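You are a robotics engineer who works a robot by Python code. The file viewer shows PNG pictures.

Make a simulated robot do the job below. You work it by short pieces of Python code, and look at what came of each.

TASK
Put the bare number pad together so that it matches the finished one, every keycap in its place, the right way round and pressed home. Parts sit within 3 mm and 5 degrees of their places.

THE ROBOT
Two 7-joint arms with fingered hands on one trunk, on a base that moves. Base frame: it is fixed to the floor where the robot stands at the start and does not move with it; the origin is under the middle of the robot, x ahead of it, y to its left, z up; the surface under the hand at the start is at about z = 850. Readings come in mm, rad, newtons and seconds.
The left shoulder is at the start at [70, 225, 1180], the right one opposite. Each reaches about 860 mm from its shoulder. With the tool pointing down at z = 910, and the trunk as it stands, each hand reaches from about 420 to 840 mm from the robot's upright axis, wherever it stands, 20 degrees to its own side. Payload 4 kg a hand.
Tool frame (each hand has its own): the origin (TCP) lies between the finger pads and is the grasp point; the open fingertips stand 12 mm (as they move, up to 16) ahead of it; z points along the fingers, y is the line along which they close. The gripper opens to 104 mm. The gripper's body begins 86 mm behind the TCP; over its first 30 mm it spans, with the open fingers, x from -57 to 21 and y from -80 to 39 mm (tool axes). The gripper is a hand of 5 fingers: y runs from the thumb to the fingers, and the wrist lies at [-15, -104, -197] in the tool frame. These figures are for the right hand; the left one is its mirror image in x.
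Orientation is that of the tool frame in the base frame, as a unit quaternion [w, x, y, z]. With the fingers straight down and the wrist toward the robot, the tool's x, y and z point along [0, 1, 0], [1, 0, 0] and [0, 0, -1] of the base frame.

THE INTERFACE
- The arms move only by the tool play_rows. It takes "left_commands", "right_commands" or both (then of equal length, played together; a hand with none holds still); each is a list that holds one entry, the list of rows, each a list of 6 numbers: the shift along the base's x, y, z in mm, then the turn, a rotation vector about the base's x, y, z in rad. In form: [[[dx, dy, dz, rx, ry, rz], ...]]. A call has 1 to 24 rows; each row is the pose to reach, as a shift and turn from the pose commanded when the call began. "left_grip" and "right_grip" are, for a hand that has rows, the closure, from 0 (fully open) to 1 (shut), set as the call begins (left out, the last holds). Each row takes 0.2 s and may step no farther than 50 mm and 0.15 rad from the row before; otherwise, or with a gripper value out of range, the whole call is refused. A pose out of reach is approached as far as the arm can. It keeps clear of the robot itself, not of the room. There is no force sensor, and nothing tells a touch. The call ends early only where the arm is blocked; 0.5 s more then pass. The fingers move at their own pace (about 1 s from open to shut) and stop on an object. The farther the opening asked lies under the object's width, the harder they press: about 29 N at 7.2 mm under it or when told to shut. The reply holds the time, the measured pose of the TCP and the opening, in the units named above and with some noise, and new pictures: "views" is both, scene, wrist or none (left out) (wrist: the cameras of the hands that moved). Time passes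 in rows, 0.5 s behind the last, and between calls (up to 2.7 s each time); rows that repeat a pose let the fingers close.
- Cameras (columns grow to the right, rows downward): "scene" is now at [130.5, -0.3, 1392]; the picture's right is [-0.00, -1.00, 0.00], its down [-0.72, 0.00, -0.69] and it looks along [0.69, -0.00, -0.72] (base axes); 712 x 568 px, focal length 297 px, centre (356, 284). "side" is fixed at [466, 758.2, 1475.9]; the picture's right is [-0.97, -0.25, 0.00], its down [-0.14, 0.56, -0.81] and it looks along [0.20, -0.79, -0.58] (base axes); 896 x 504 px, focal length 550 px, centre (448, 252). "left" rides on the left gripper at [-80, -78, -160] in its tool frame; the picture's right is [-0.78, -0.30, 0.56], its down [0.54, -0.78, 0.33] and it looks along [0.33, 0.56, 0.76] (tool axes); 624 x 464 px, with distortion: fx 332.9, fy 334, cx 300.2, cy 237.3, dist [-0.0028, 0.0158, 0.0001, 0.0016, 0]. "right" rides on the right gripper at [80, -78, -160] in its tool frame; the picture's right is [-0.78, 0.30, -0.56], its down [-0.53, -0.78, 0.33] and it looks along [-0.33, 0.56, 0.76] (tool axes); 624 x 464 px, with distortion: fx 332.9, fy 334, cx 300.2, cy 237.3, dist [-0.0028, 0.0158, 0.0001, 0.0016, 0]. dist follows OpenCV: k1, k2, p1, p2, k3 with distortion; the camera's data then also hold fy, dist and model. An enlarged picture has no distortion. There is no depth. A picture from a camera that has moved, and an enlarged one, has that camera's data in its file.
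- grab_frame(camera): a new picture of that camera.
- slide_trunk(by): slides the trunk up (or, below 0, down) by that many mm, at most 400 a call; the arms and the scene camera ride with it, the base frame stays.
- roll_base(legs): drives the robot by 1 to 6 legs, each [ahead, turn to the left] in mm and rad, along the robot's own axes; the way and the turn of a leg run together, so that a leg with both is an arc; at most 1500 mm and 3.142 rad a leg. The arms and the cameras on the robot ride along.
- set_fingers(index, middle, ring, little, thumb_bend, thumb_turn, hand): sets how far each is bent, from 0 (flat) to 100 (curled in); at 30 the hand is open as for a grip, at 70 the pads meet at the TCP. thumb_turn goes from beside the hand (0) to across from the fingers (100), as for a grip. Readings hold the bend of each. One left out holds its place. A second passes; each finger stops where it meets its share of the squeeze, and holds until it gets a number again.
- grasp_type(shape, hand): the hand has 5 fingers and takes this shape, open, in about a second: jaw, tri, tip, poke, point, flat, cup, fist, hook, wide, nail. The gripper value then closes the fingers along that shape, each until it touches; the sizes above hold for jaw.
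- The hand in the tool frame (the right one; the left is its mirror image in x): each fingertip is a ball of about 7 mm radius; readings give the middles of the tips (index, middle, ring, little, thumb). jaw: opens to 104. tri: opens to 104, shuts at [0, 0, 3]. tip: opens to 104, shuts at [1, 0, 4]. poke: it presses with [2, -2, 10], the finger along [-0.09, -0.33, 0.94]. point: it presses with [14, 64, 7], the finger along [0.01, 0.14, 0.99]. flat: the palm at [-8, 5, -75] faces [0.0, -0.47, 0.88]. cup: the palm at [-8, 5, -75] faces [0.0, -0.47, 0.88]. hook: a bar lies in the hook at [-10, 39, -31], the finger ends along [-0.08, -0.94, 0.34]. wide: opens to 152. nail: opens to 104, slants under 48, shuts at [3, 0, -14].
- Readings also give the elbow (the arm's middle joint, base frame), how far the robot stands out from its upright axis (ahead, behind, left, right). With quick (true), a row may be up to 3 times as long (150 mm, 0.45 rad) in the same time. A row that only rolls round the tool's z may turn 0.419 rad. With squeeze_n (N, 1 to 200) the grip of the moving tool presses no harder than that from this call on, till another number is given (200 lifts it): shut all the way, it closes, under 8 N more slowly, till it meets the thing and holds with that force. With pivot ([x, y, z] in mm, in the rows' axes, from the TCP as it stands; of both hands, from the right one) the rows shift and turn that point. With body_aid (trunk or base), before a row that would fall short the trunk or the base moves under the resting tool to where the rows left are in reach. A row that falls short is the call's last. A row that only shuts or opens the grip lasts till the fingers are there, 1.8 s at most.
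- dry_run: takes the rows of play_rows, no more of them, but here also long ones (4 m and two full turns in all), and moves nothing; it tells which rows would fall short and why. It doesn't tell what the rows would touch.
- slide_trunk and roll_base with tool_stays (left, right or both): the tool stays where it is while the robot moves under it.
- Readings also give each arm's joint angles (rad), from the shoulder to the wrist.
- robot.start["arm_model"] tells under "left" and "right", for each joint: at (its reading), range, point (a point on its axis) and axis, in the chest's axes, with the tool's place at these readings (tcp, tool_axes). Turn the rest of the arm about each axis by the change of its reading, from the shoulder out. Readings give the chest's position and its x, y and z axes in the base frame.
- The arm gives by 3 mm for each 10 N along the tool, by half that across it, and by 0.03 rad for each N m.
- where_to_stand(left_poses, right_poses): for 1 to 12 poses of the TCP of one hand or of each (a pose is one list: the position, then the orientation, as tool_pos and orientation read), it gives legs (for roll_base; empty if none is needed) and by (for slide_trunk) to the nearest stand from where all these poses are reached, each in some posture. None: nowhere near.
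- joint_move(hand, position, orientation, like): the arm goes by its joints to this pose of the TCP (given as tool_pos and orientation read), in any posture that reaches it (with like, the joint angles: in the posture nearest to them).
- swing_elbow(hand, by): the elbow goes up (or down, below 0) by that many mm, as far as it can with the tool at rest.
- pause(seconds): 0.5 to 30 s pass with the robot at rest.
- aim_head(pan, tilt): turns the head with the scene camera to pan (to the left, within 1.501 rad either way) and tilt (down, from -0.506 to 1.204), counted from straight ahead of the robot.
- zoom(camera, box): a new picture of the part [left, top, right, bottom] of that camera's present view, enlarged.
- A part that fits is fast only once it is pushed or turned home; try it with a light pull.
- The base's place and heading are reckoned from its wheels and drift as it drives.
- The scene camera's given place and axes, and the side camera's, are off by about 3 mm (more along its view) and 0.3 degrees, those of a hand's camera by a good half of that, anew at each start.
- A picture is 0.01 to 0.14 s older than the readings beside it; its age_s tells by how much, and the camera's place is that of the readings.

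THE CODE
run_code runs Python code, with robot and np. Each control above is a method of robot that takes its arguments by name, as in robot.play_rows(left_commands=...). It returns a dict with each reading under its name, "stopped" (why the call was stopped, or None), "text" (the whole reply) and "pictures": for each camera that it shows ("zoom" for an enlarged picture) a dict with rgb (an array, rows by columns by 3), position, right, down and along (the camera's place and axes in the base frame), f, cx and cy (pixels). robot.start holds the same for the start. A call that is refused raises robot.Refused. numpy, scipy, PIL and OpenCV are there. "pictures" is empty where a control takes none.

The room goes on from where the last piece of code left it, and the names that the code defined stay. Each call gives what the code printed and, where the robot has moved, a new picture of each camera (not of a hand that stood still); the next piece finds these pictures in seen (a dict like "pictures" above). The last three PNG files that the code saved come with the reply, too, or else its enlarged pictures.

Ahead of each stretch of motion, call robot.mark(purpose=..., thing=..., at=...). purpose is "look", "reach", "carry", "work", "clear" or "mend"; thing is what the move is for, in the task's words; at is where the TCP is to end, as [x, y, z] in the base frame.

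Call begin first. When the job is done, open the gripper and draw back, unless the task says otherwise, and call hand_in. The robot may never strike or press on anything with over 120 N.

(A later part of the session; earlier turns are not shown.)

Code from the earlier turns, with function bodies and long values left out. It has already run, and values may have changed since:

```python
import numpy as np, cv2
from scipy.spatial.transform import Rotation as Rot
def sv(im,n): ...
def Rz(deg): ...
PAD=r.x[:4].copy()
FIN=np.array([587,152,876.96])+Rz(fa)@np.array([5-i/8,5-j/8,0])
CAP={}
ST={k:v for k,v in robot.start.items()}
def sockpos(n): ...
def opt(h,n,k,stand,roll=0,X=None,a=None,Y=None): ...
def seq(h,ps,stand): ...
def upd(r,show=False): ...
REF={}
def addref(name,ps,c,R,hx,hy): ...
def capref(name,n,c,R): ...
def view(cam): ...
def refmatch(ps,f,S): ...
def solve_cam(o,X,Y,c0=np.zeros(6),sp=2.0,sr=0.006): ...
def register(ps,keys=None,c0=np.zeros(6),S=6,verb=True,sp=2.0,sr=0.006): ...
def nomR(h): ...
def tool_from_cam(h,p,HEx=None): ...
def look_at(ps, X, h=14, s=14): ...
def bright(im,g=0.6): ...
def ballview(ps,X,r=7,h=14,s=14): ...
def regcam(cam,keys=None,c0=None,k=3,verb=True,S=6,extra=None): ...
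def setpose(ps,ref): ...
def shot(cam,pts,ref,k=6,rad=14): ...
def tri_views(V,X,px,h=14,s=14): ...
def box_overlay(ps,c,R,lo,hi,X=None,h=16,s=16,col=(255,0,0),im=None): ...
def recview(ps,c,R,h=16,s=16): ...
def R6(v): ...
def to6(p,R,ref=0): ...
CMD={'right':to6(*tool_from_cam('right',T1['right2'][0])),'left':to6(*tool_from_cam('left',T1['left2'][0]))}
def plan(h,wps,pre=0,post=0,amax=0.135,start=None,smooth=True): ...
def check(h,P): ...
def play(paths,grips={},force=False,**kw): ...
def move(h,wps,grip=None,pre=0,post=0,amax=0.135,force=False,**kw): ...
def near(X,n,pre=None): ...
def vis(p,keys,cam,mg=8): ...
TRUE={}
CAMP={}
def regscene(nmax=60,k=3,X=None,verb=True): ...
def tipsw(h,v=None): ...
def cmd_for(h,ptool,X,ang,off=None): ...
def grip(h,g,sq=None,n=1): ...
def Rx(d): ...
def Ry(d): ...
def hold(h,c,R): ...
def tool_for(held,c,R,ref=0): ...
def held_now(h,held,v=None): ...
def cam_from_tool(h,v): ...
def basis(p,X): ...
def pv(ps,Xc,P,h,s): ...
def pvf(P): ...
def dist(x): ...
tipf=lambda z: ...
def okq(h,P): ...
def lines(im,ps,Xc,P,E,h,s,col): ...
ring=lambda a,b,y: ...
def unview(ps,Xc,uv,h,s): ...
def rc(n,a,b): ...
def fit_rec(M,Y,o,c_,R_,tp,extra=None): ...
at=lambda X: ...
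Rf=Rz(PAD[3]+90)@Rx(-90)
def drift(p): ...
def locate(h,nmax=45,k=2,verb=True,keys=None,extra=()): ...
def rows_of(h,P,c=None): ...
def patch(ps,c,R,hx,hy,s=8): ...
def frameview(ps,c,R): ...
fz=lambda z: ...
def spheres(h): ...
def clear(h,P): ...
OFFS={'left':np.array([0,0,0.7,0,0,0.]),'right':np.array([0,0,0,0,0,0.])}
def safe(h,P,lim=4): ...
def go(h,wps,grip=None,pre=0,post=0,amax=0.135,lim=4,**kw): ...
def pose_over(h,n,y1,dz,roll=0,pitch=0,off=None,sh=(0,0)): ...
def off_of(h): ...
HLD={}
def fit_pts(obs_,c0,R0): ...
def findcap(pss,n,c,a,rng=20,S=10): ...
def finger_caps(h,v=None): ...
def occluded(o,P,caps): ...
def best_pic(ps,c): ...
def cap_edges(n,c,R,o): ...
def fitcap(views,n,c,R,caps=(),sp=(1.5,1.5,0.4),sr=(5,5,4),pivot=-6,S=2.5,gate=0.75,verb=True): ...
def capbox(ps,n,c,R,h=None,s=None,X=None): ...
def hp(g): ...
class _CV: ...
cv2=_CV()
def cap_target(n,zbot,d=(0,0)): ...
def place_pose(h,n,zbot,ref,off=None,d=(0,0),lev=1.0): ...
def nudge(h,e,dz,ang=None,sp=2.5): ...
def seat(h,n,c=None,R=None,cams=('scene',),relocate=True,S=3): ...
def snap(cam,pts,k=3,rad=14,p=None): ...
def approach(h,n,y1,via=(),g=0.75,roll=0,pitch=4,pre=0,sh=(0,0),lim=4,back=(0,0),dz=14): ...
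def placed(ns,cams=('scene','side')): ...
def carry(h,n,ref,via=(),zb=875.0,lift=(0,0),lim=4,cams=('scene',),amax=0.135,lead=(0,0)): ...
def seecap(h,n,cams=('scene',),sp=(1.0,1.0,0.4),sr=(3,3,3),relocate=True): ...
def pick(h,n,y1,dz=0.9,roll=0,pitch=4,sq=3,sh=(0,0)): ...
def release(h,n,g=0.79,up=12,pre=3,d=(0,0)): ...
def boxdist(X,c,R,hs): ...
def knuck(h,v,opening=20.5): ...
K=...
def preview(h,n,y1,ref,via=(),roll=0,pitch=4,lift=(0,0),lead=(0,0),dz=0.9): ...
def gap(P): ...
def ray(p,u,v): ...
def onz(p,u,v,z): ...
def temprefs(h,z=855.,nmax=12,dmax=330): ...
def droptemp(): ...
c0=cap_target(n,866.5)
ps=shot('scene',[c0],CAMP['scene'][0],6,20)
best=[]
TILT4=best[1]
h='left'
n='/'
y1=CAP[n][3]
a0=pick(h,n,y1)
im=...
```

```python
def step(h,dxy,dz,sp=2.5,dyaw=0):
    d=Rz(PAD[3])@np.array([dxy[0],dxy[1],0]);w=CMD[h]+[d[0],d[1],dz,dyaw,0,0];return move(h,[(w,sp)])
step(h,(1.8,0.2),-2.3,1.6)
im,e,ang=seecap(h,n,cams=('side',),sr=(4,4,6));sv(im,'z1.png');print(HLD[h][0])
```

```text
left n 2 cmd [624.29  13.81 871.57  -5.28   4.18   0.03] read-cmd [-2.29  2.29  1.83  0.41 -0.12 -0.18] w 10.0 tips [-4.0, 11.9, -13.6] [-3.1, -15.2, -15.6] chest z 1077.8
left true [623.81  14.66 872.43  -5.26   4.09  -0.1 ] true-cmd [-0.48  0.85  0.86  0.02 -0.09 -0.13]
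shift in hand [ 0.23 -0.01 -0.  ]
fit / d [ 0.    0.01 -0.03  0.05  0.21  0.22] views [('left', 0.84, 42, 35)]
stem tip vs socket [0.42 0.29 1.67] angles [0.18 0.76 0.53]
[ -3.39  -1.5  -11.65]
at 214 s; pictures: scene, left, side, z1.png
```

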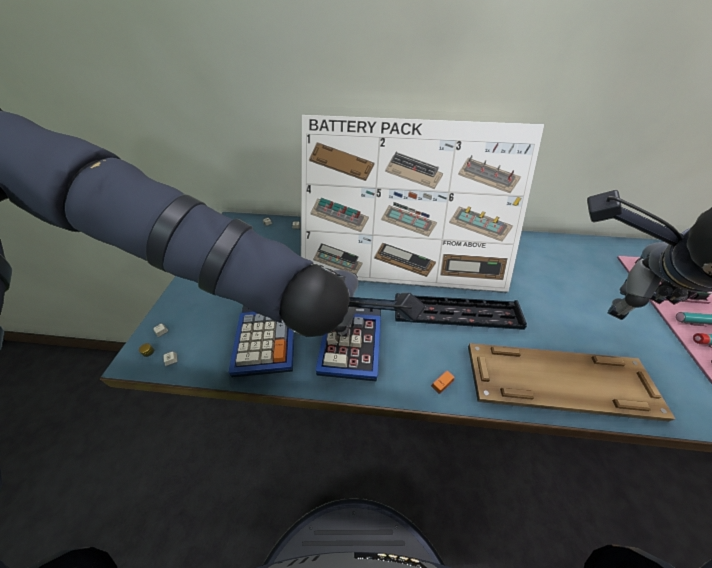

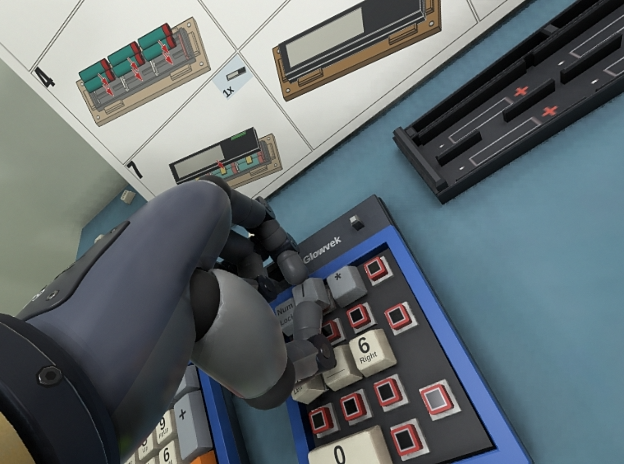

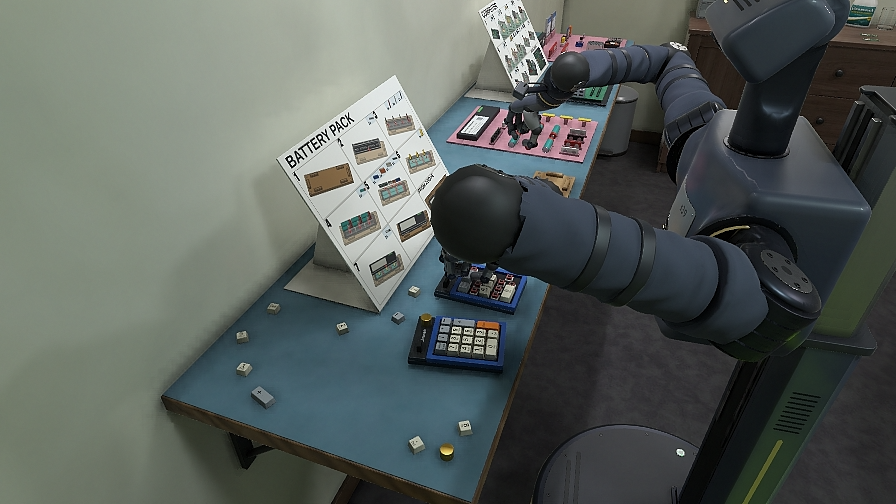

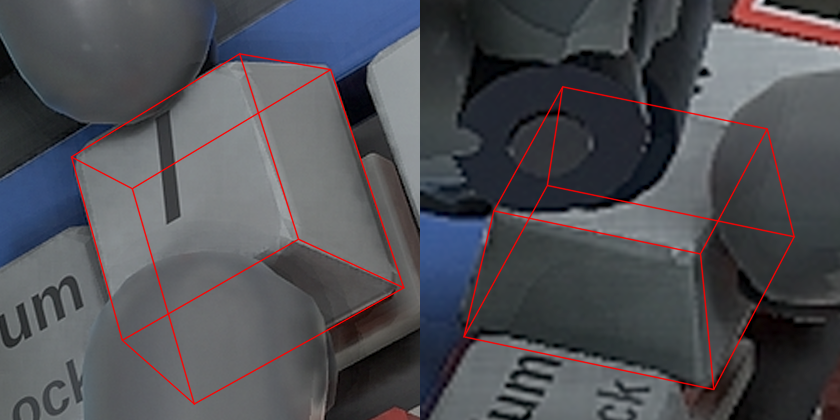

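```python
step(h,(-0.4,-0.15),-5.5,2.0)
im,e,ang=seecap(h,n,cams=('side',),sr=(4,4,6));sv(im,'z1.png');print(HLD[h][0])
```

```text
left n 3 cmd [623.87  13.71 866.07  -5.28   4.18   0.03] read-cmd [-2.57  1.49  2.83  0.41 -0.12 -0.18] w 10.0 tips [-4.0, 11.9, -13.6] [-3.1, -15.2, -15.6] chest z 1077.8
left true [623.35  14.06 868.05  -5.24   4.11  -0.12] true-cmd [-0.52  0.35  1.98  0.04 -0.07 -0.15]
shift in hand [0.   0.23 0.02]
fit / d [-0.02  0.   -0.01 -0.08  0.21  0.07] views [('left', 0.82, 39, 33)]
stem tip vs socket [ 0.04 -0.16 -2.7 ] angles [-0.03  0.73  0.78]
[ -3.15  -1.49 -11.66]
at 215 s; pictures: scene, left, side, z1.png
```

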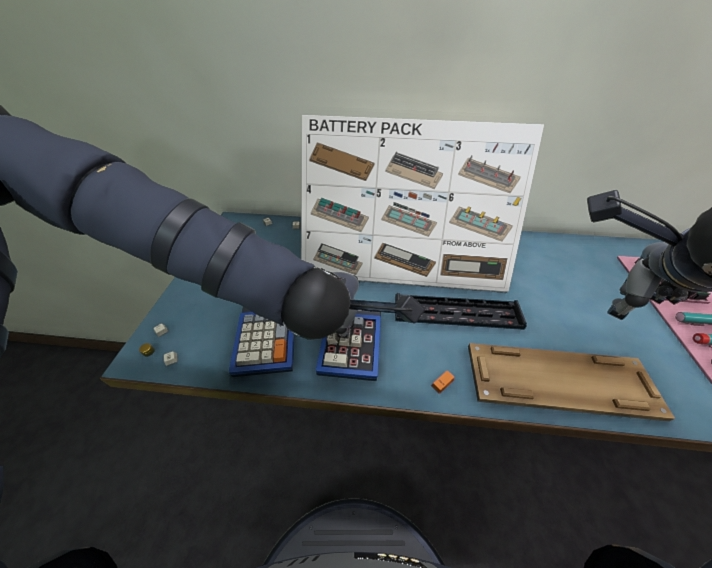

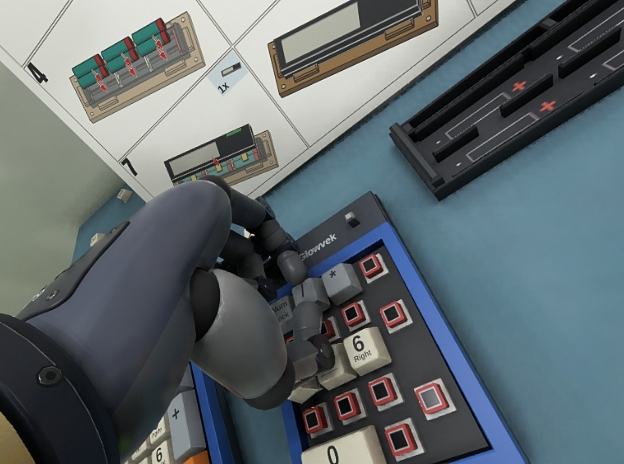

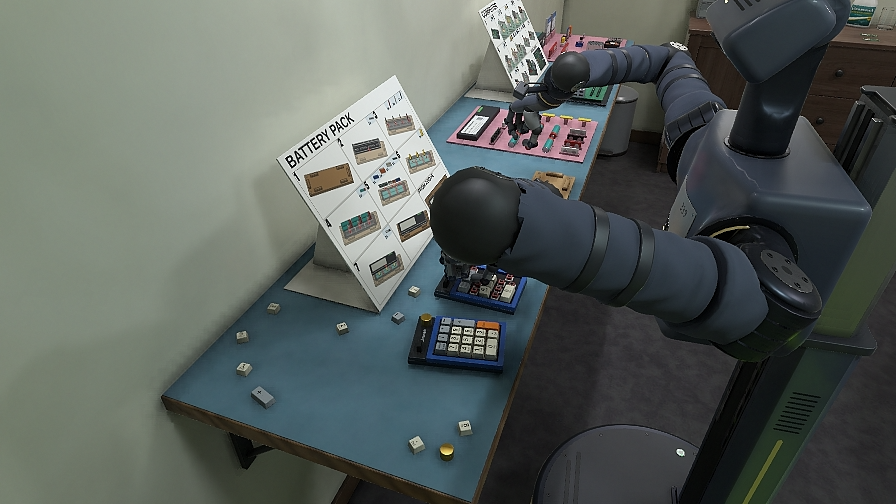

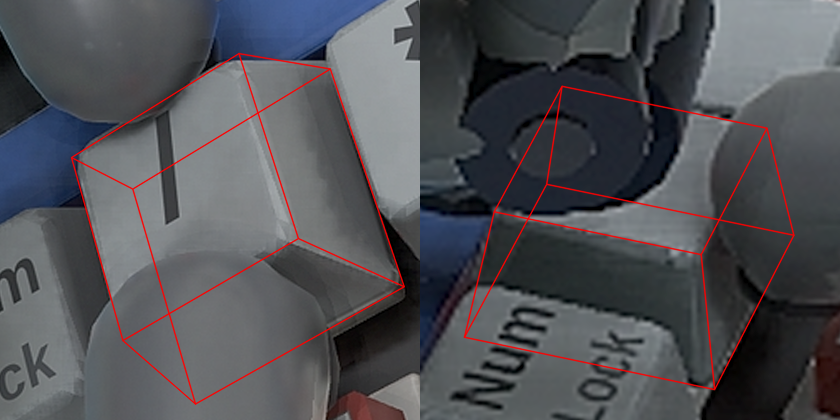

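```python
release(h,'/',up=14)
tipI=np.array(ST['left_fingertips'][0]);X=sockpos('4')+Rz(PAD[3])@[0,0.3,0]+[0,0,20.5]
w=cmd_for(h,tipI,X,[-6,1,0],off=np.array([-0.3,0.6,1.0,0,0,0]));print(w)
robot.mark(purpose='mend',thing='keycap 4',at=(w[:3]-[0,0,8]).round().tolist())
go(h,[(w+[8,-2,7,0,0,0],25),(w,6)])
locate(h,verb=False);T=tipsw(h);print('index',Rz(PAD[3]).T@(T[0]-sockpos('4')))
c,R=TILT4;V={h:shot(h,[c],CAMP[h][0],4,22),'side':shot('side',[c],CAMP['side'][0],6,22)}
sv(np.hstack([capbox(V[k],'4',c,R,h=22) for k in V]+[ballview(V[k],T[0],6.5,15,14) for k in V]),'z1.png')
```

```text
left n 6 cmd [623.87  13.71 880.07  -5.28   4.18   0.03] read-cmd [-2.27  2.39  0.33  0.41 -0.12 -0.18] w 22.5 tips [-2.1, 17.7, -14.8] [-2.1, -18.5, -14.4] chest z 1077.8
[568.03  37.86 875.67  -6.     1.     0.  ]
left n 5 cmd [568.03  37.86 875.67  -6.     1.     0.  ] read-cmd [-1.33 -0.76  2.13  0.49 -0.19  0.04] w 21.6 tips [-2.1, 17.7, -14.8] [-1.6, -18.8, -14.7] chest z 1077.4
left true [568.78  37.65 876.68  -5.77   0.9    0.03] true-cmd [ 0.75 -0.21  1.    0.23 -0.1   0.03]
index [ 1.16 -0.33 20.47]
at 219 s; pictures: scene, left, side, z1.png
```

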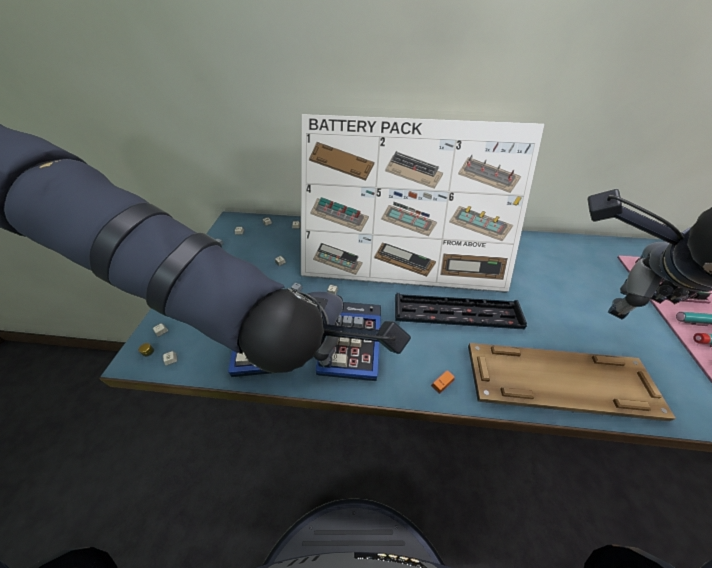

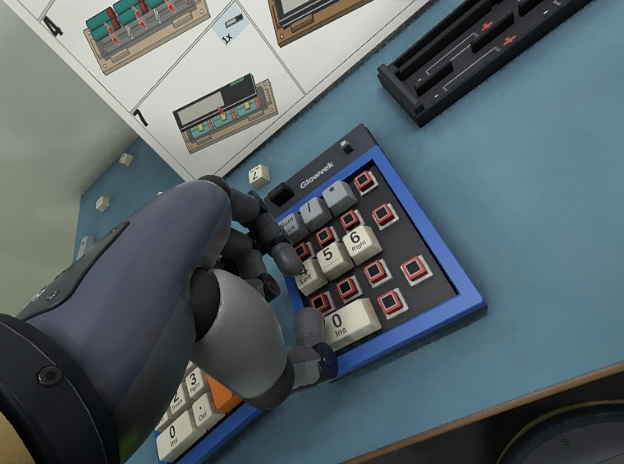

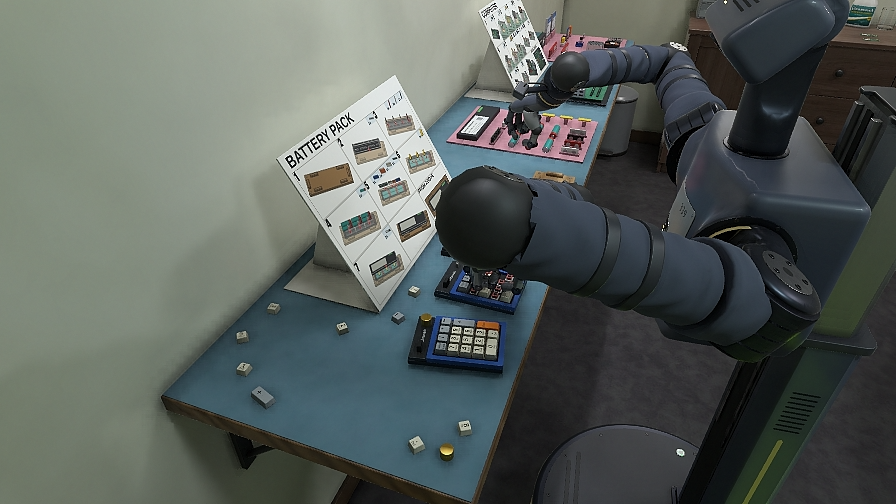

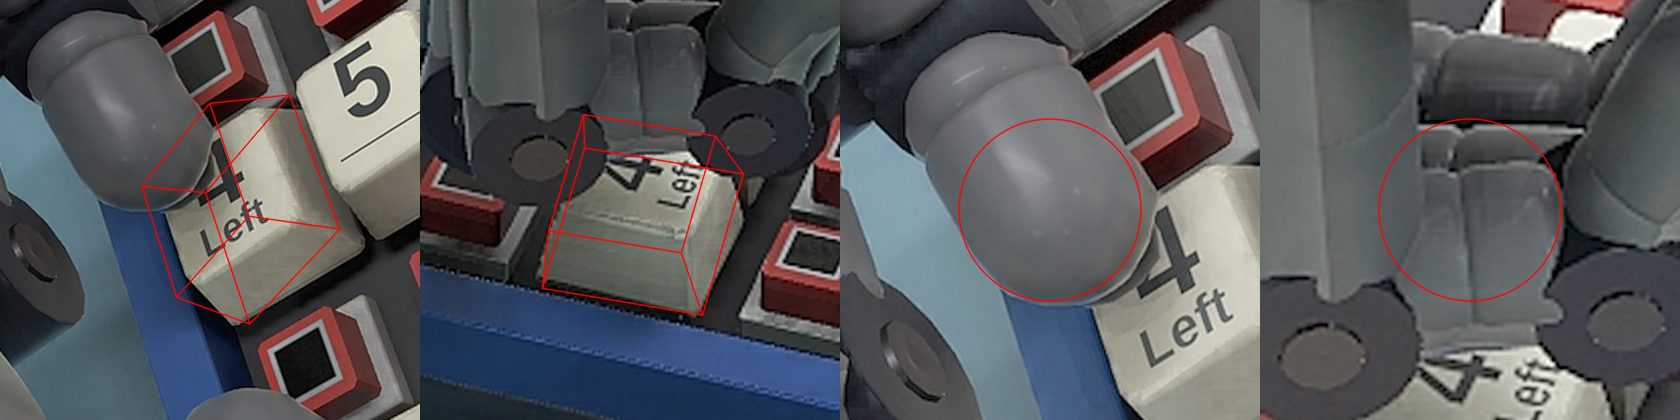

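```python
c=cap_target('4',865.6);R=Rz(PAD[3])
out=fitcap(V,'4',c,R,finger_caps(h),(1,1,2),(8,8,5),pivot=-10,S=4,gate=0.6)
if out: c,R=out
Rp=Rz(PAD[3]);print(Rp.T@(c-sockpos('4')),np.degrees(Rot.from_matrix(Rp.T@R).as_rotvec()))
sv(np.hstack([capbox(V[k],'4',c,R,h=16) for k in V]+[seat(h,'/',cap_target('/',865.6),cams=('scene',),relocate=False)[0]]),'z1.png')
```

```text
fit 4 d [ 0.07  0.06 -0.15  0.18  0.21  0.  ] views [('left', 0.89, 51, 44), ('side', 0.74, 46, 30)]
[0.11 0.03 5.17] [0.18 0.21 0.  ]
fit / d [ 0.15 -0.24 -0.13 -0.17  0.44  0.07] views [('left', 0.93, 70, 59), ('scene', 0.89, 50, 38)]
top offset [ 0.23 -0.21] z 876.47 angles [-0.17  0.44  0.07]
at 219 s; pictures: z1.png
```

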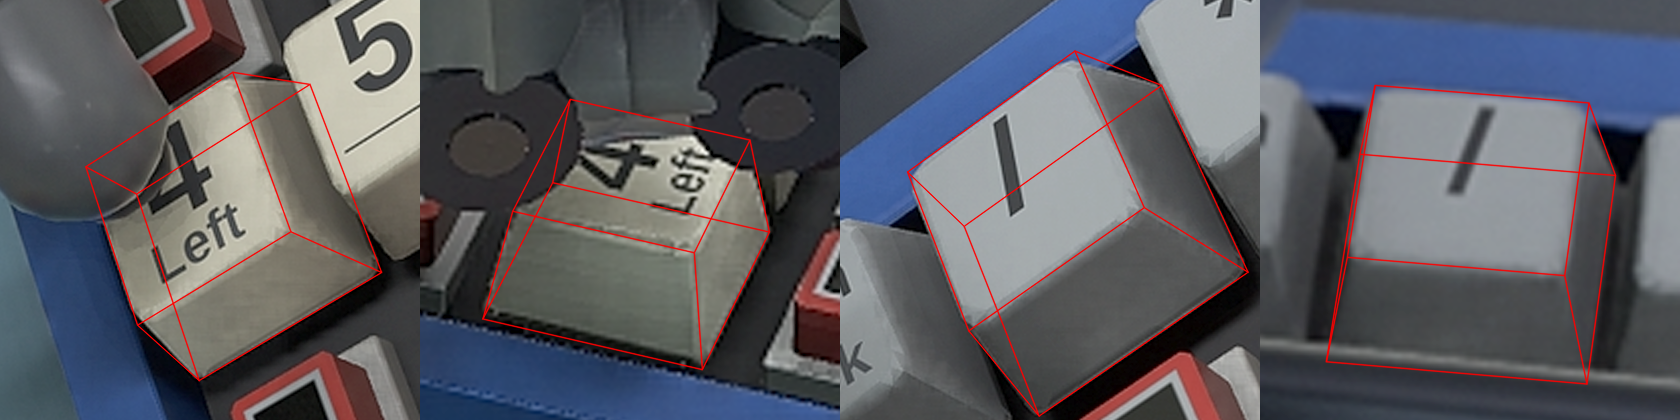

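```python
for k in '4/': capref('K'+k,k,cap_target(k,865.5),Rz(PAD[3]))
print(FIN);Rf=Rz(FIN[3]);Rp=Rz(PAD[3]);kl=Rp.T@(np.array([649.3,-31,0])-[*PAD[:2],0]);print(kl);KF=np.array([*FIN[:2],0])+Rf@kl;print(KF)
for y1,pt in ((CAP['-'][3],4),(CAP['-'][3],0)):
    v=pose_over('left','-',y1,0.9,0,pt,np.zeros(6));K=knuck('left',v)
    print(y1,pt,K.round(1),'body',boxdist(K,np.array([*FIN[:2],856.5])+Rf@[13,0,0],Rf,np.array([72,49,8.5])),'knob axis',np.linalg.norm(K[:,:2]-KF[:2],axis=1))
ps=shot('side',[np.array([680,130,860.])],CAMP['side'][0],4,60)
im=bright(patch(ps,np.array([680,130,865.]),np.eye(3),60,60,7))
for k in K: cv2.circle(im,(int((60-(k[1]-130))*7),int((60-(k[0]-680))*7)),63,(255,0,0),1)
sv(im,'z1.png')
```

```text
[588.46 151.01 876.96]
Traceback (most recent call last):
  File "code124", line 2, in <module>
    print(FIN);Rf=Rz(FIN[3]);Rp=Rz(PAD[3]);kl=Rp.T@(np.array([649.3,-31,0])-[*PAD[:2],0]);print(kl);KF=np.array([*FIN[:2],0])+Rf@kl;print(KF)
                     ~~~^^^
IndexError: index 3 is out of bounds for axis 0 with size 3
at 219 s; pictures: none, as the robot has not moved
```

```python
Rf=REF['FN']['R'];print(np.degrees(np.arctan2(Rf[1,0],Rf[0,0])));Rp=Rz(PAD[3]);kl=Rp.T@(np.array([649.3,-31,0])-[*PAD[:2],0]);print(kl);KF=np.array([*FIN[:2],0])+Rf@kl;print(KF)
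for y1,pt in ((CAP['-'][3],4),(CAP['-'][3],0)):
    v=pose_over('left','-',y1,0.9,0,pt,np.zeros(6));K=knuck('left',v)
    print(y1,pt,K.round(1),'body',boxdist(K,np.array([*FIN[:2],856.5])+Rf@[13,0,0],Rf,np.array([72,49,8.5])),'knob axis',np.linalg.norm(K[:,:2]-KF[:2],axis=1))
ps=shot('side',[np.array([680,130,860.])],CAMP['side'][0],4,60)
im=bright(patch(ps,np.array([680,130,865.]),np.eye(3),60,60,7))
for k in K: cv2.circle(im,(int((60-(k[1]-130))*7),int((60-(k[0]-680))*7)),63,(255,0,0),1)
sv(im,'z1.png')
```

```text
6.12
[ 71.03 -29.54   0.  ]
[662.24 129.2    0.  ]
-27.15045988085631 4 [[735.5 106.2 859.8]
 [699.  125.  859.7]
 [750.1  98.7 868.5]
 [681.6 133.9 865.9]] body [57.52 22.11 73.1   5.89] knob axis [76.77 36.96 93.01 19.97]
-27.15045988085631 0 [[735.4 106.2 858.2]
 [699.  125.  861. ]
 [750.6  98.5 865.7]
 [682.1 133.7 868.5]] body [57.46 22.13 73.5   7.18] knob axis [76.71 36.99 93.51 20.35]
at 219 s; pictures: z1.png
```

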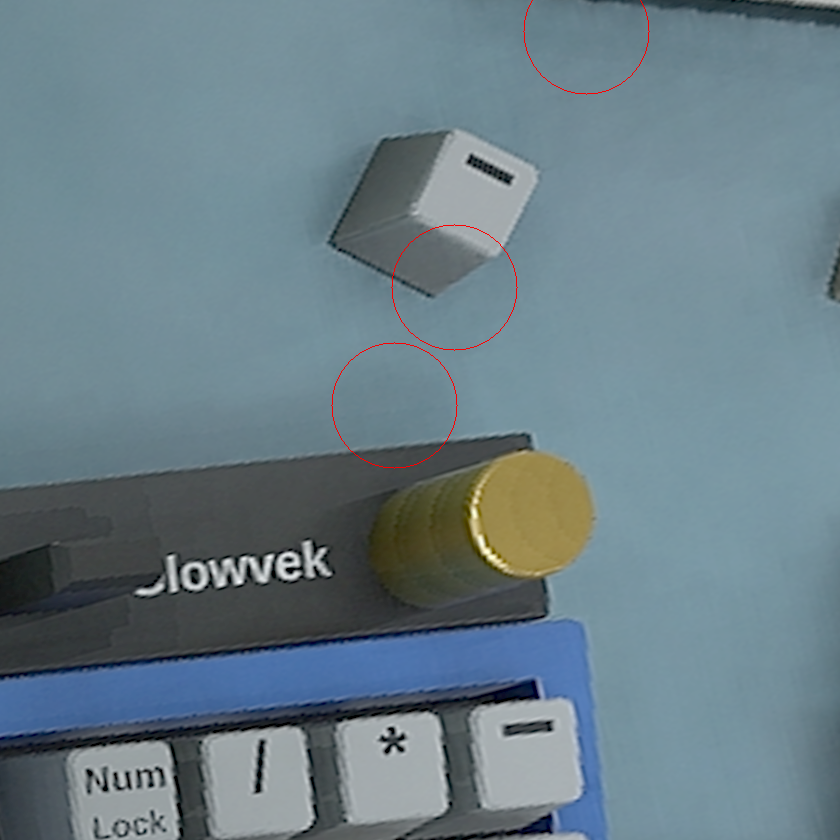

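```python
v=TRUE['left'];Rt=R6(v);W_=lambda p:v[:3]+Rt@np.array(p,float)
tipI=np.array(ST['left_fingertips'][0]);pts=[tipI+[0,17,-7.5],[-4,36,-42],[-10,28,-78]]
pl=shot('left',[W_([-3,32,-35])],CAMP['left'][0],3,45);regscene(30,verb=False);pc=shot('scene',[W_([-3,32,-45])],CAMP['scene'][0],5,50);pd_=shot('side',[W_([-3,32,-45])],CAMP['side'][0],5,50)
def spheres_view(ps,X,S,h=45,s=7):
    im,Rv=look_at(ps,X,h,s);im=bright(im);o=ps[0]['position']
    for P_,r_ in S:
        d=P_-o;t=((X-o)@Rv[:,2])/(d@Rv[:,2]);Y=o+d*t-X;cv2.circle(im,(int((h-Y@Rv[:,1])*s),int((h-Y@Rv[:,0])*s)),int(r_*t*s),(255,0,0),1,cv2.LINE_AA)
    return im
S_=[(W_(tipI),7)]+[(W_(p),r) for p,r in zip(pts,(9,10,12))]+[(W_([10,33,-38]),10)]
sv(np.hstack([spheres_view(p,W_([-3,32,-38]),S_) for p in (pl,pc,pd_)]),'z1.png')
ps=shot('side',[np.array([960,200,850.])],CAMP['side'][0],4,90);ps2=shot('scene',[np.array([960,200,850.])],CAMP['scene'][0],6,90)
ims=[]
for p in (ps,ps2):
    im=bright(patch(p,np.array([950,200,848.]),np.eye(3),60,80,5))
    cv2.line(im,(0,int((60-(981+60*0.107-950))*5)),(800,int((60-(981-100*0.107-950))*5)),(255,0,0),1);ims.append(im)
sv(np.hstack(ims),'z2.png')
```

```text
at 219 s; pictures: z1.png, z2.png
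```

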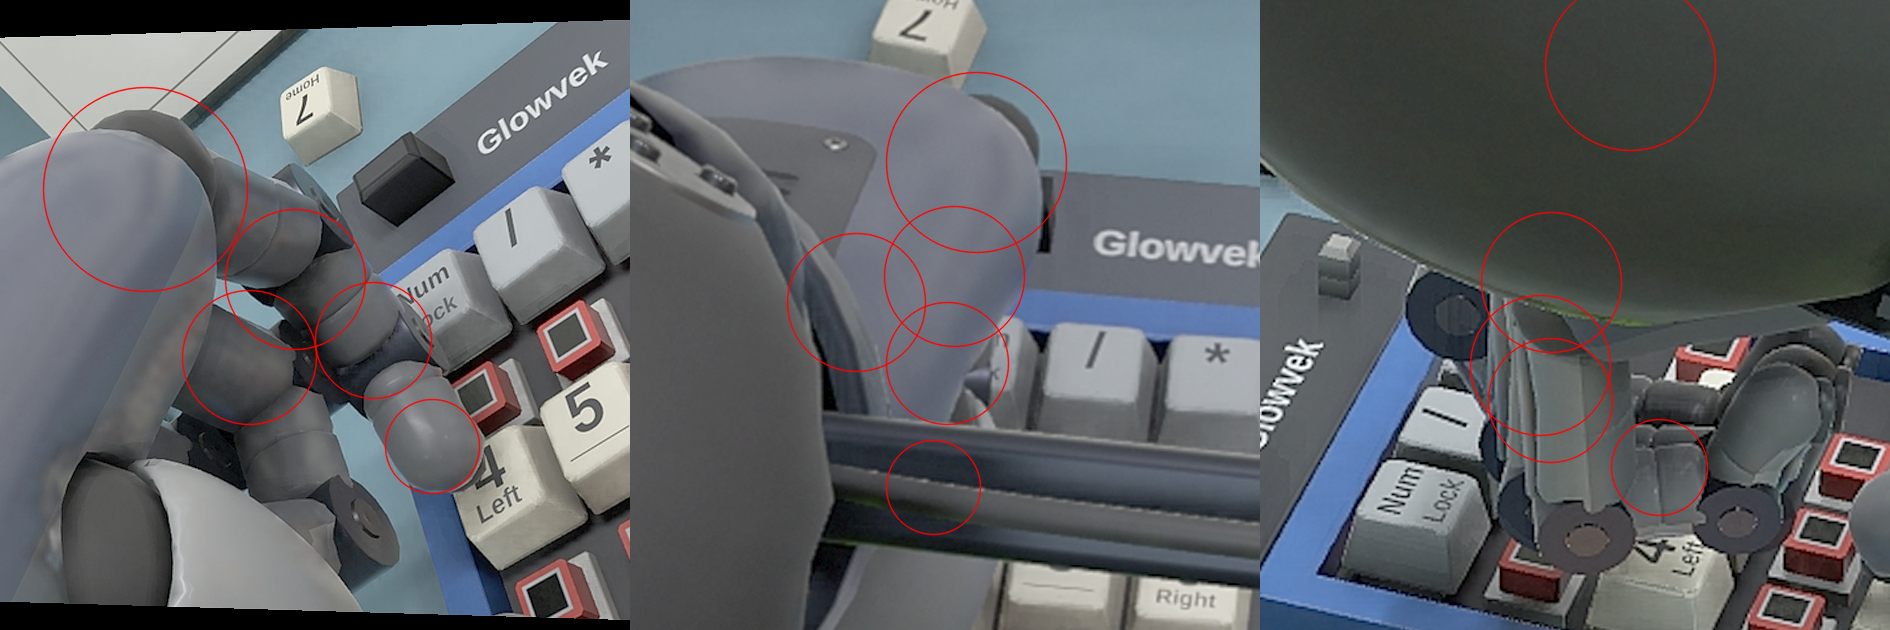

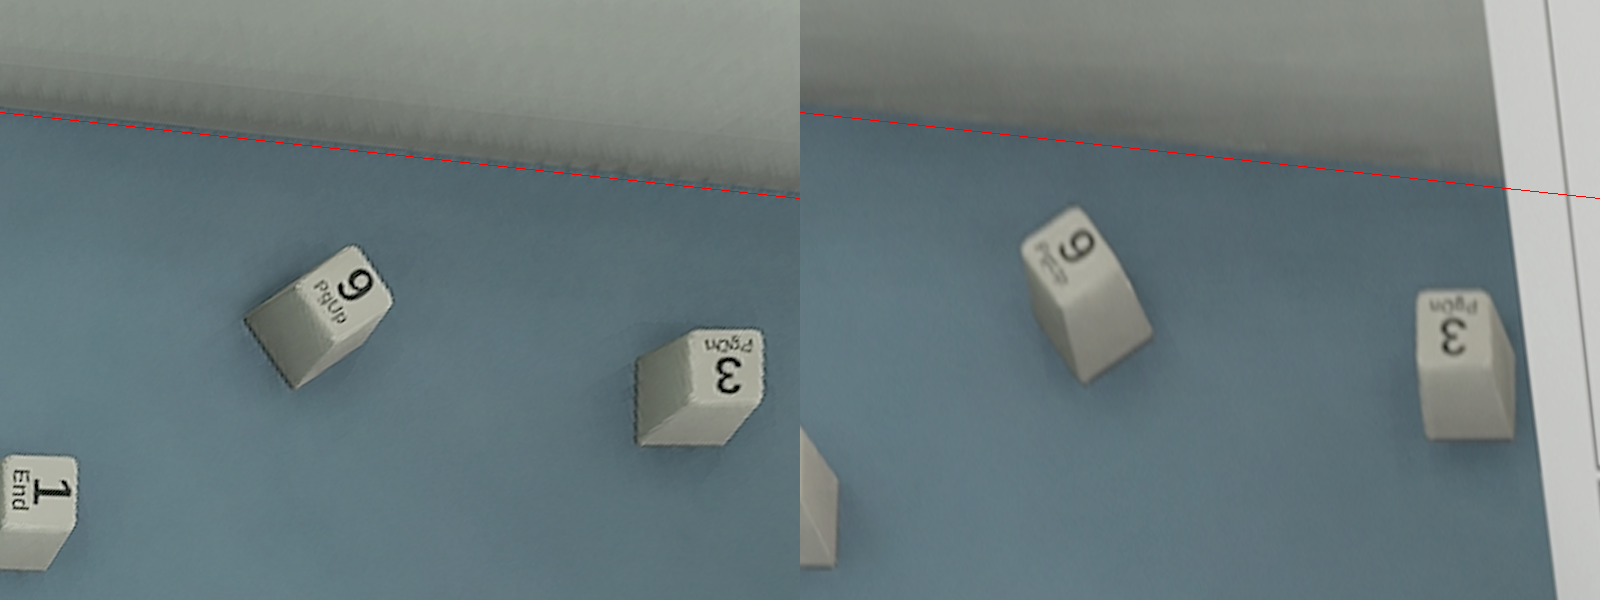

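```python
_sph0=spheres
def spheres(h):
    P,r,nm=_sph0('left');P=P.copy();r=r.copy();i=nm.index('pip');P[i]=[-5,48,-41];r[i]=11
    P=np.vstack([P,[[-2,36,-22],[-2,-38,-22.5]]]);r=np.r_[r,10.5,10.5];nm=nm+['dip','tknuck']
    if h=='right': P[:,0]*=-1
    return P,r,nm
h='left';n='9';print(CAP[n])
for y1 in (35,42,48,54):
    for roll in (-15,-25,-32):
        g=pose_over(h,n,y1,1.2,roll,4,np.zeros(6));b=clear(h,g);print(y1,roll,b['poster'][:2],b['wall'][:2],b['table'][:2],check(h,plan(h,[(np.array([720,230,930,25,4,roll/2]),60),(g+[-30,30,40,0,0,0],60),(g,20)])))
```

```text
[943.   220.16 859.09 -55.23]
35 -15 (17, 'cam') (-6, 'pip') (-25, 'tknuck') True
35 -25 (32, 'cam') (-3, 'pip') (-26, 'tknuck') True
35 -32 (48, 'cam') (-1, 'pip') (-26, 'tknuck') True
42 -15 (20, 'cam') (-1, 'pip') (-25, 'tknuck') True
42 -25 (26, 'cam') (2, 'pip') (-26, 'tknuck') True
42 -32 (38, 'cam') (4, 'pip') (-26, 'tknuck') True
48 -15 (25, 'cam') (3, 'pip') (-25, 'tknuck') True
48 -25 (23, 'cam') (6, 'pip') (-26, 'tknuck') True
48 -32 (31, 'cam') (9, 'pip') (-26, 'tknuck') True
54 -15 (23, 'wrist') (7, 'pip') (-25, 'tknuck') True
54 -25 (23, 'cam') (11, 'pip') (-26, 'tknuck') True
54 -32 (26, 'cam') (13, 'dip') (-26, 'tknuck') True
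at 219 s; pictures: scene, side
```

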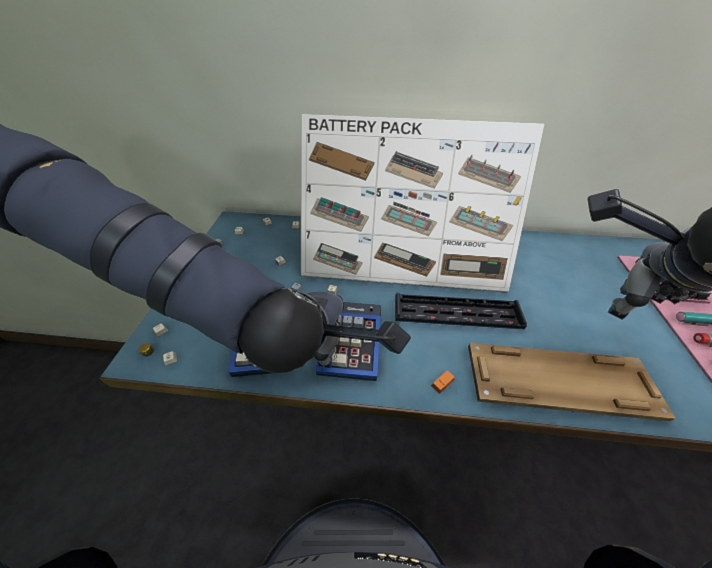

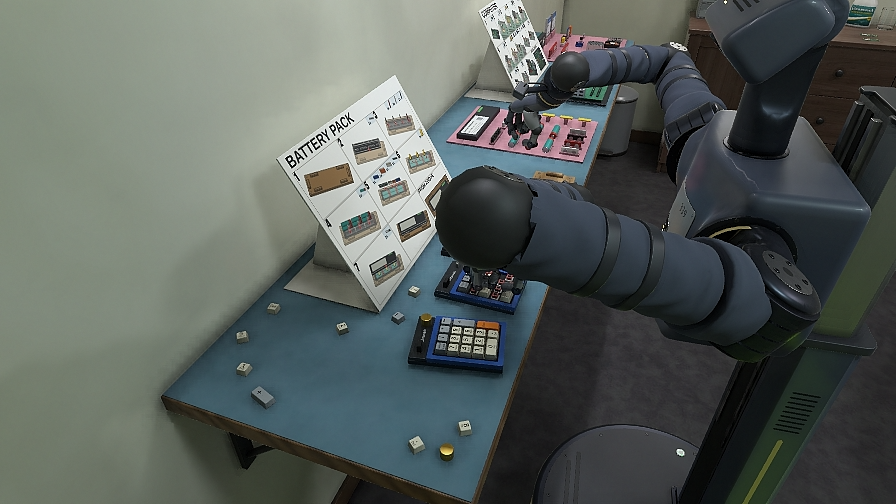

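```python
h='left';n='1';y1=CAP[n][3]+90;s=CMD[h].copy();OFFS['left']=np.array([-0.2,0.5,0.3,0,0,-0.1])
im=approach(h,n,y1,via=[s+[10,12,28,0,1,0],np.array([700,175,918,-4,4,0]),np.array([865,265,895,-2,4,0])]);sv(im,'z1.png');sv(placed('4/',('scene',)),'z2.png')
```

```text
left n 15 cmd [906.77 282.7  858.87  -1.57   4.     0.1 ] read-cmd [-2.07  2.9   0.43  0.35 -0.11 -0.22] w 24.9 tips [-1.4, 19.8, -13.2] [-2.3, -20.7, -14.9] chest z 1074.6
left true [906.36 282.37 858.8   -1.49   3.71   0.01] true-cmd [-0.41 -0.33 -0.07  0.08 -0.29 -0.09]
fit 1 d [-0.16  0.08 -0.    0.02  0.03  0.15] views [('left', 0.98, 52, 43)]
balls [array([-0.78, 21.41, 14.04]), array([  0.17, -19.12,  13.11])]
fit 4 d [ 0.12 -0.1   0.   -0.5  -0.05 -0.12] views [('scene', 0.9, 50, 50)]
  seat 4 [ 0.11 -0.01] z 876.6 ang [-0.5  -0.05 -0.12]
fit / d [ 0.03 -0.24  0.01 -0.05  0.04  0.18] views [('scene', 0.89, 50, 49)]
  seat / [ 0.04 -0.24] z 876.61 ang [-0.05  0.04  0.18]
at 222 s; pictures: scene, left, side, z1.png, z2.png
```

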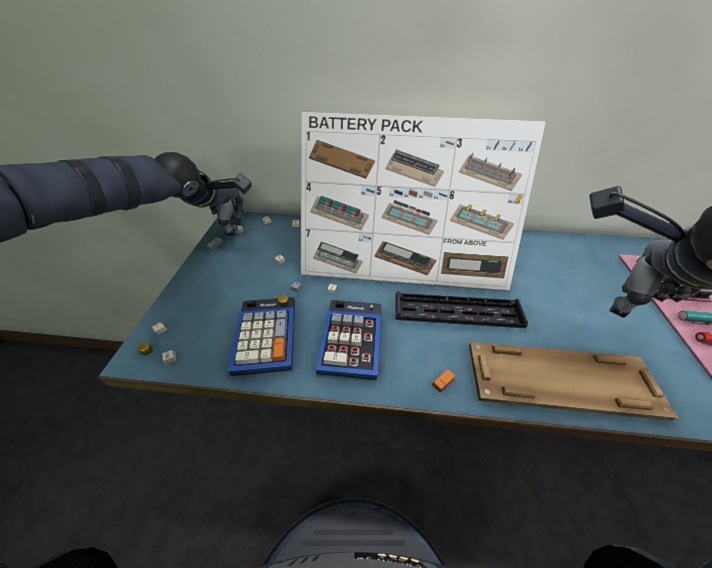

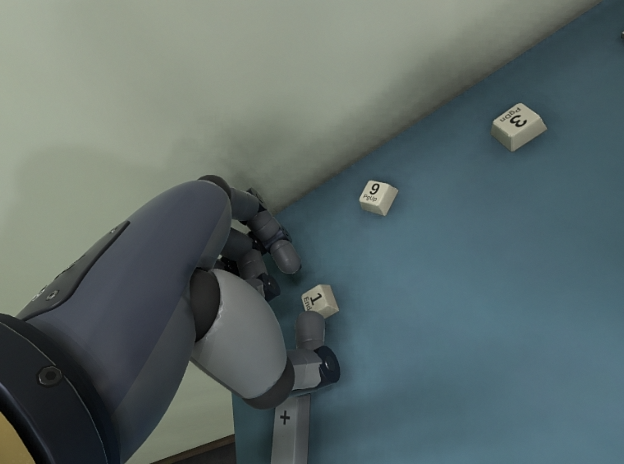

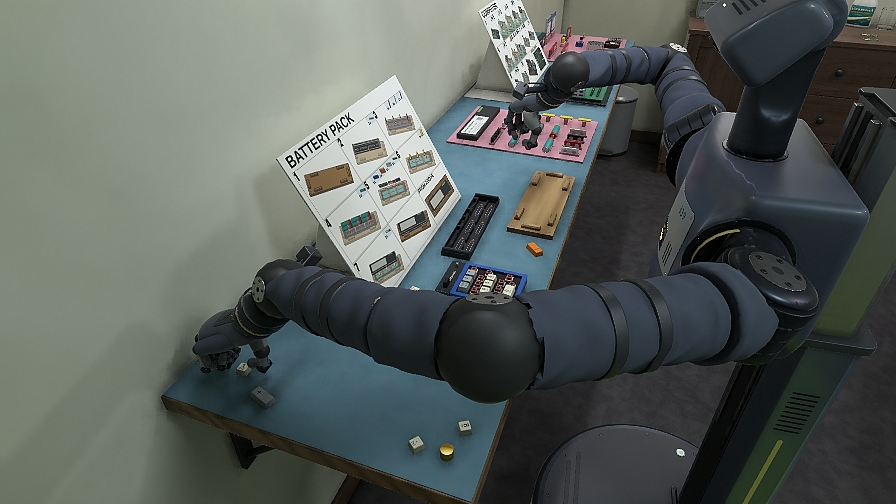

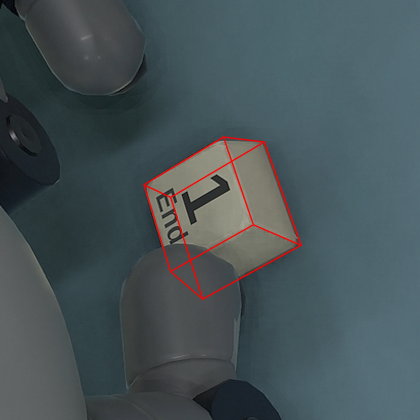

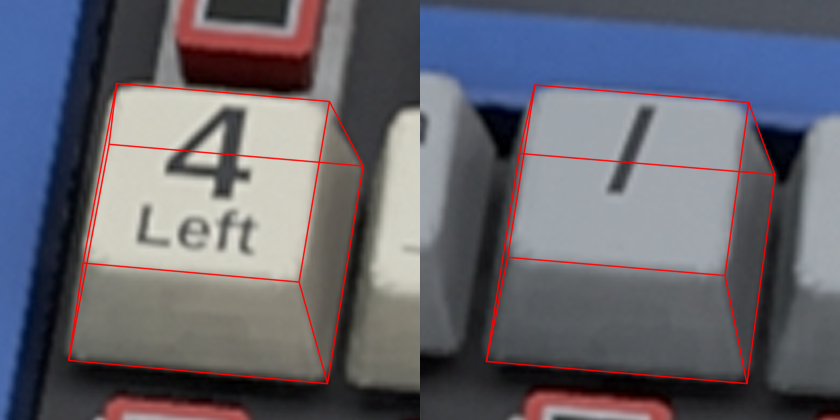

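```python
a0=pick(h,n,y1,dz=0.8);sv(a0,'z1.png')
```

```text
left n 3 cmd [906.98 283.53 846.04  -1.64   4.29   0.09] read-cmd [-2.88  2.67  0.56  0.43  0.01 -0.12] w 24.9 tips [-1.4, 19.8, -13.2] [-2.3, -20.7, -14.9] chest z 1074.6
left n 1 cmd [906.98 283.53 846.04  -1.64   4.29   0.09] read-cmd [-1.88  2.57  1.26  0.43  0.01 -0.12] w 11.5 tips [-2.6, 12.2, -12.5] [-2.6, -15.1, -14.2] chest z 1074.6
left true [905.87 283.45 846.62  -1.52   4.29   0.05] true-cmd [-1.11 -0.09  0.58  0.13  0.   -0.03]
fit 1 d [-0.19 -0.45 -0.04  0.19  1.33 -0.68] views [('left', 0.9, 39, 32)]
balls [array([-0.75, 13.68,  0.77]), array([ -0.39, -13.67,   0.51])]
held [ -3.16  -1.51 -12.7 ]
at 225 s; pictures: scene, left, side, z1.png
```

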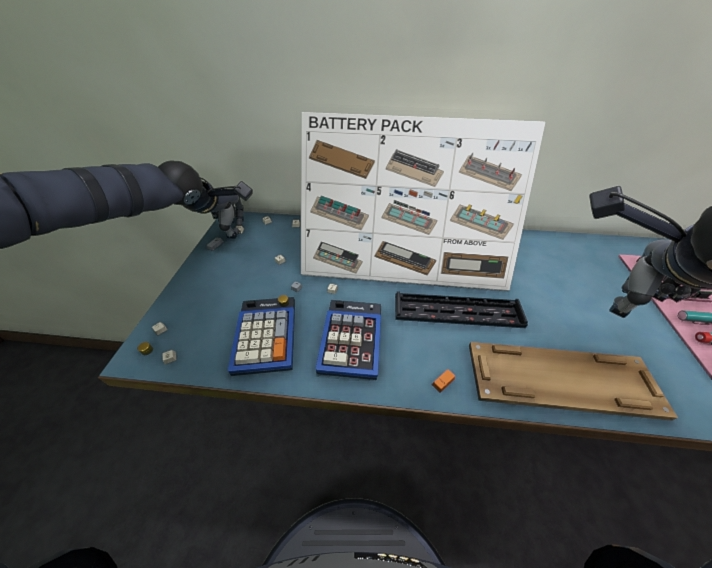

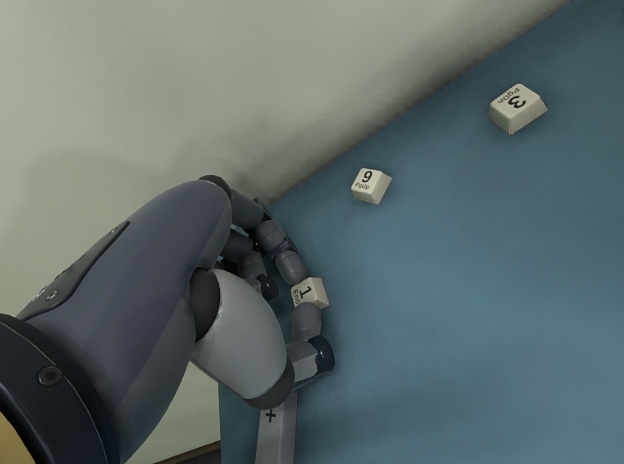

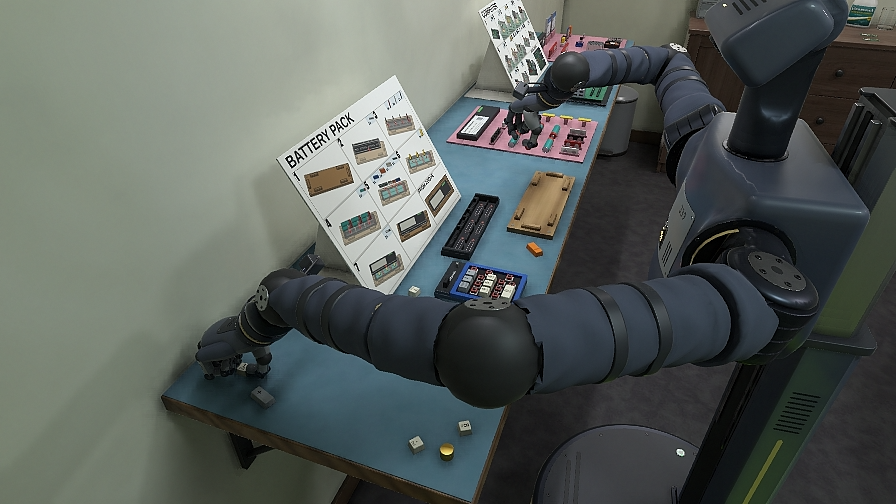

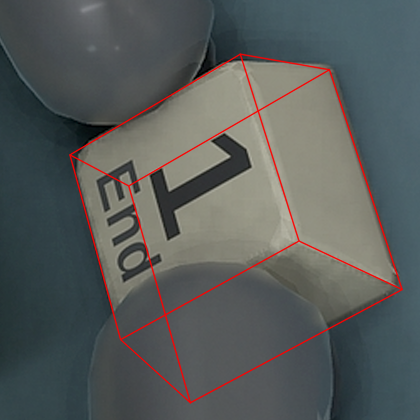

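```python
OFFS['left']=np.array([-0.2,0.7,1.0,0,0,-0.1])
im,e,ang=carry(h,n,84,via=[np.array([770,235,910,16,4,0]),np.array([665,150,912,45,4,0])],lift=(-8,-2),lead=(6,10),cams=());sv(im,'z1.png');print(HLD[h][0])
```

```text
left n 19 cmd [563.48  38.23 872.37  84.75   4.09  -1.18] read-cmd [-1.48  0.37  3.43  0.13  0.2   0.11] w 9.1 tips [-3.8, 10.9, -12.9] [-2.3, -14.9, -13.7] chest z 1076.4
left true [564.12  37.69 873.7   84.64   4.21  -1.11] true-cmd [ 0.63 -0.54  1.33 -0.11  0.12  0.07]
shift in hand [ 2.29 -2.46 -0.5 ]
fit 1 d [-0.01  0.   -0.04  0.15  0.28 -0.17] views [('left', 0.91, 43, 29)]
stem tip vs socket [ 2.65 -2.94  3.52] angles [ 3.65  3.41 -0.7 ]
[ -5.42  -4.04 -12.28]
at 229 s; pictures: scene, left, side, z1.png
```

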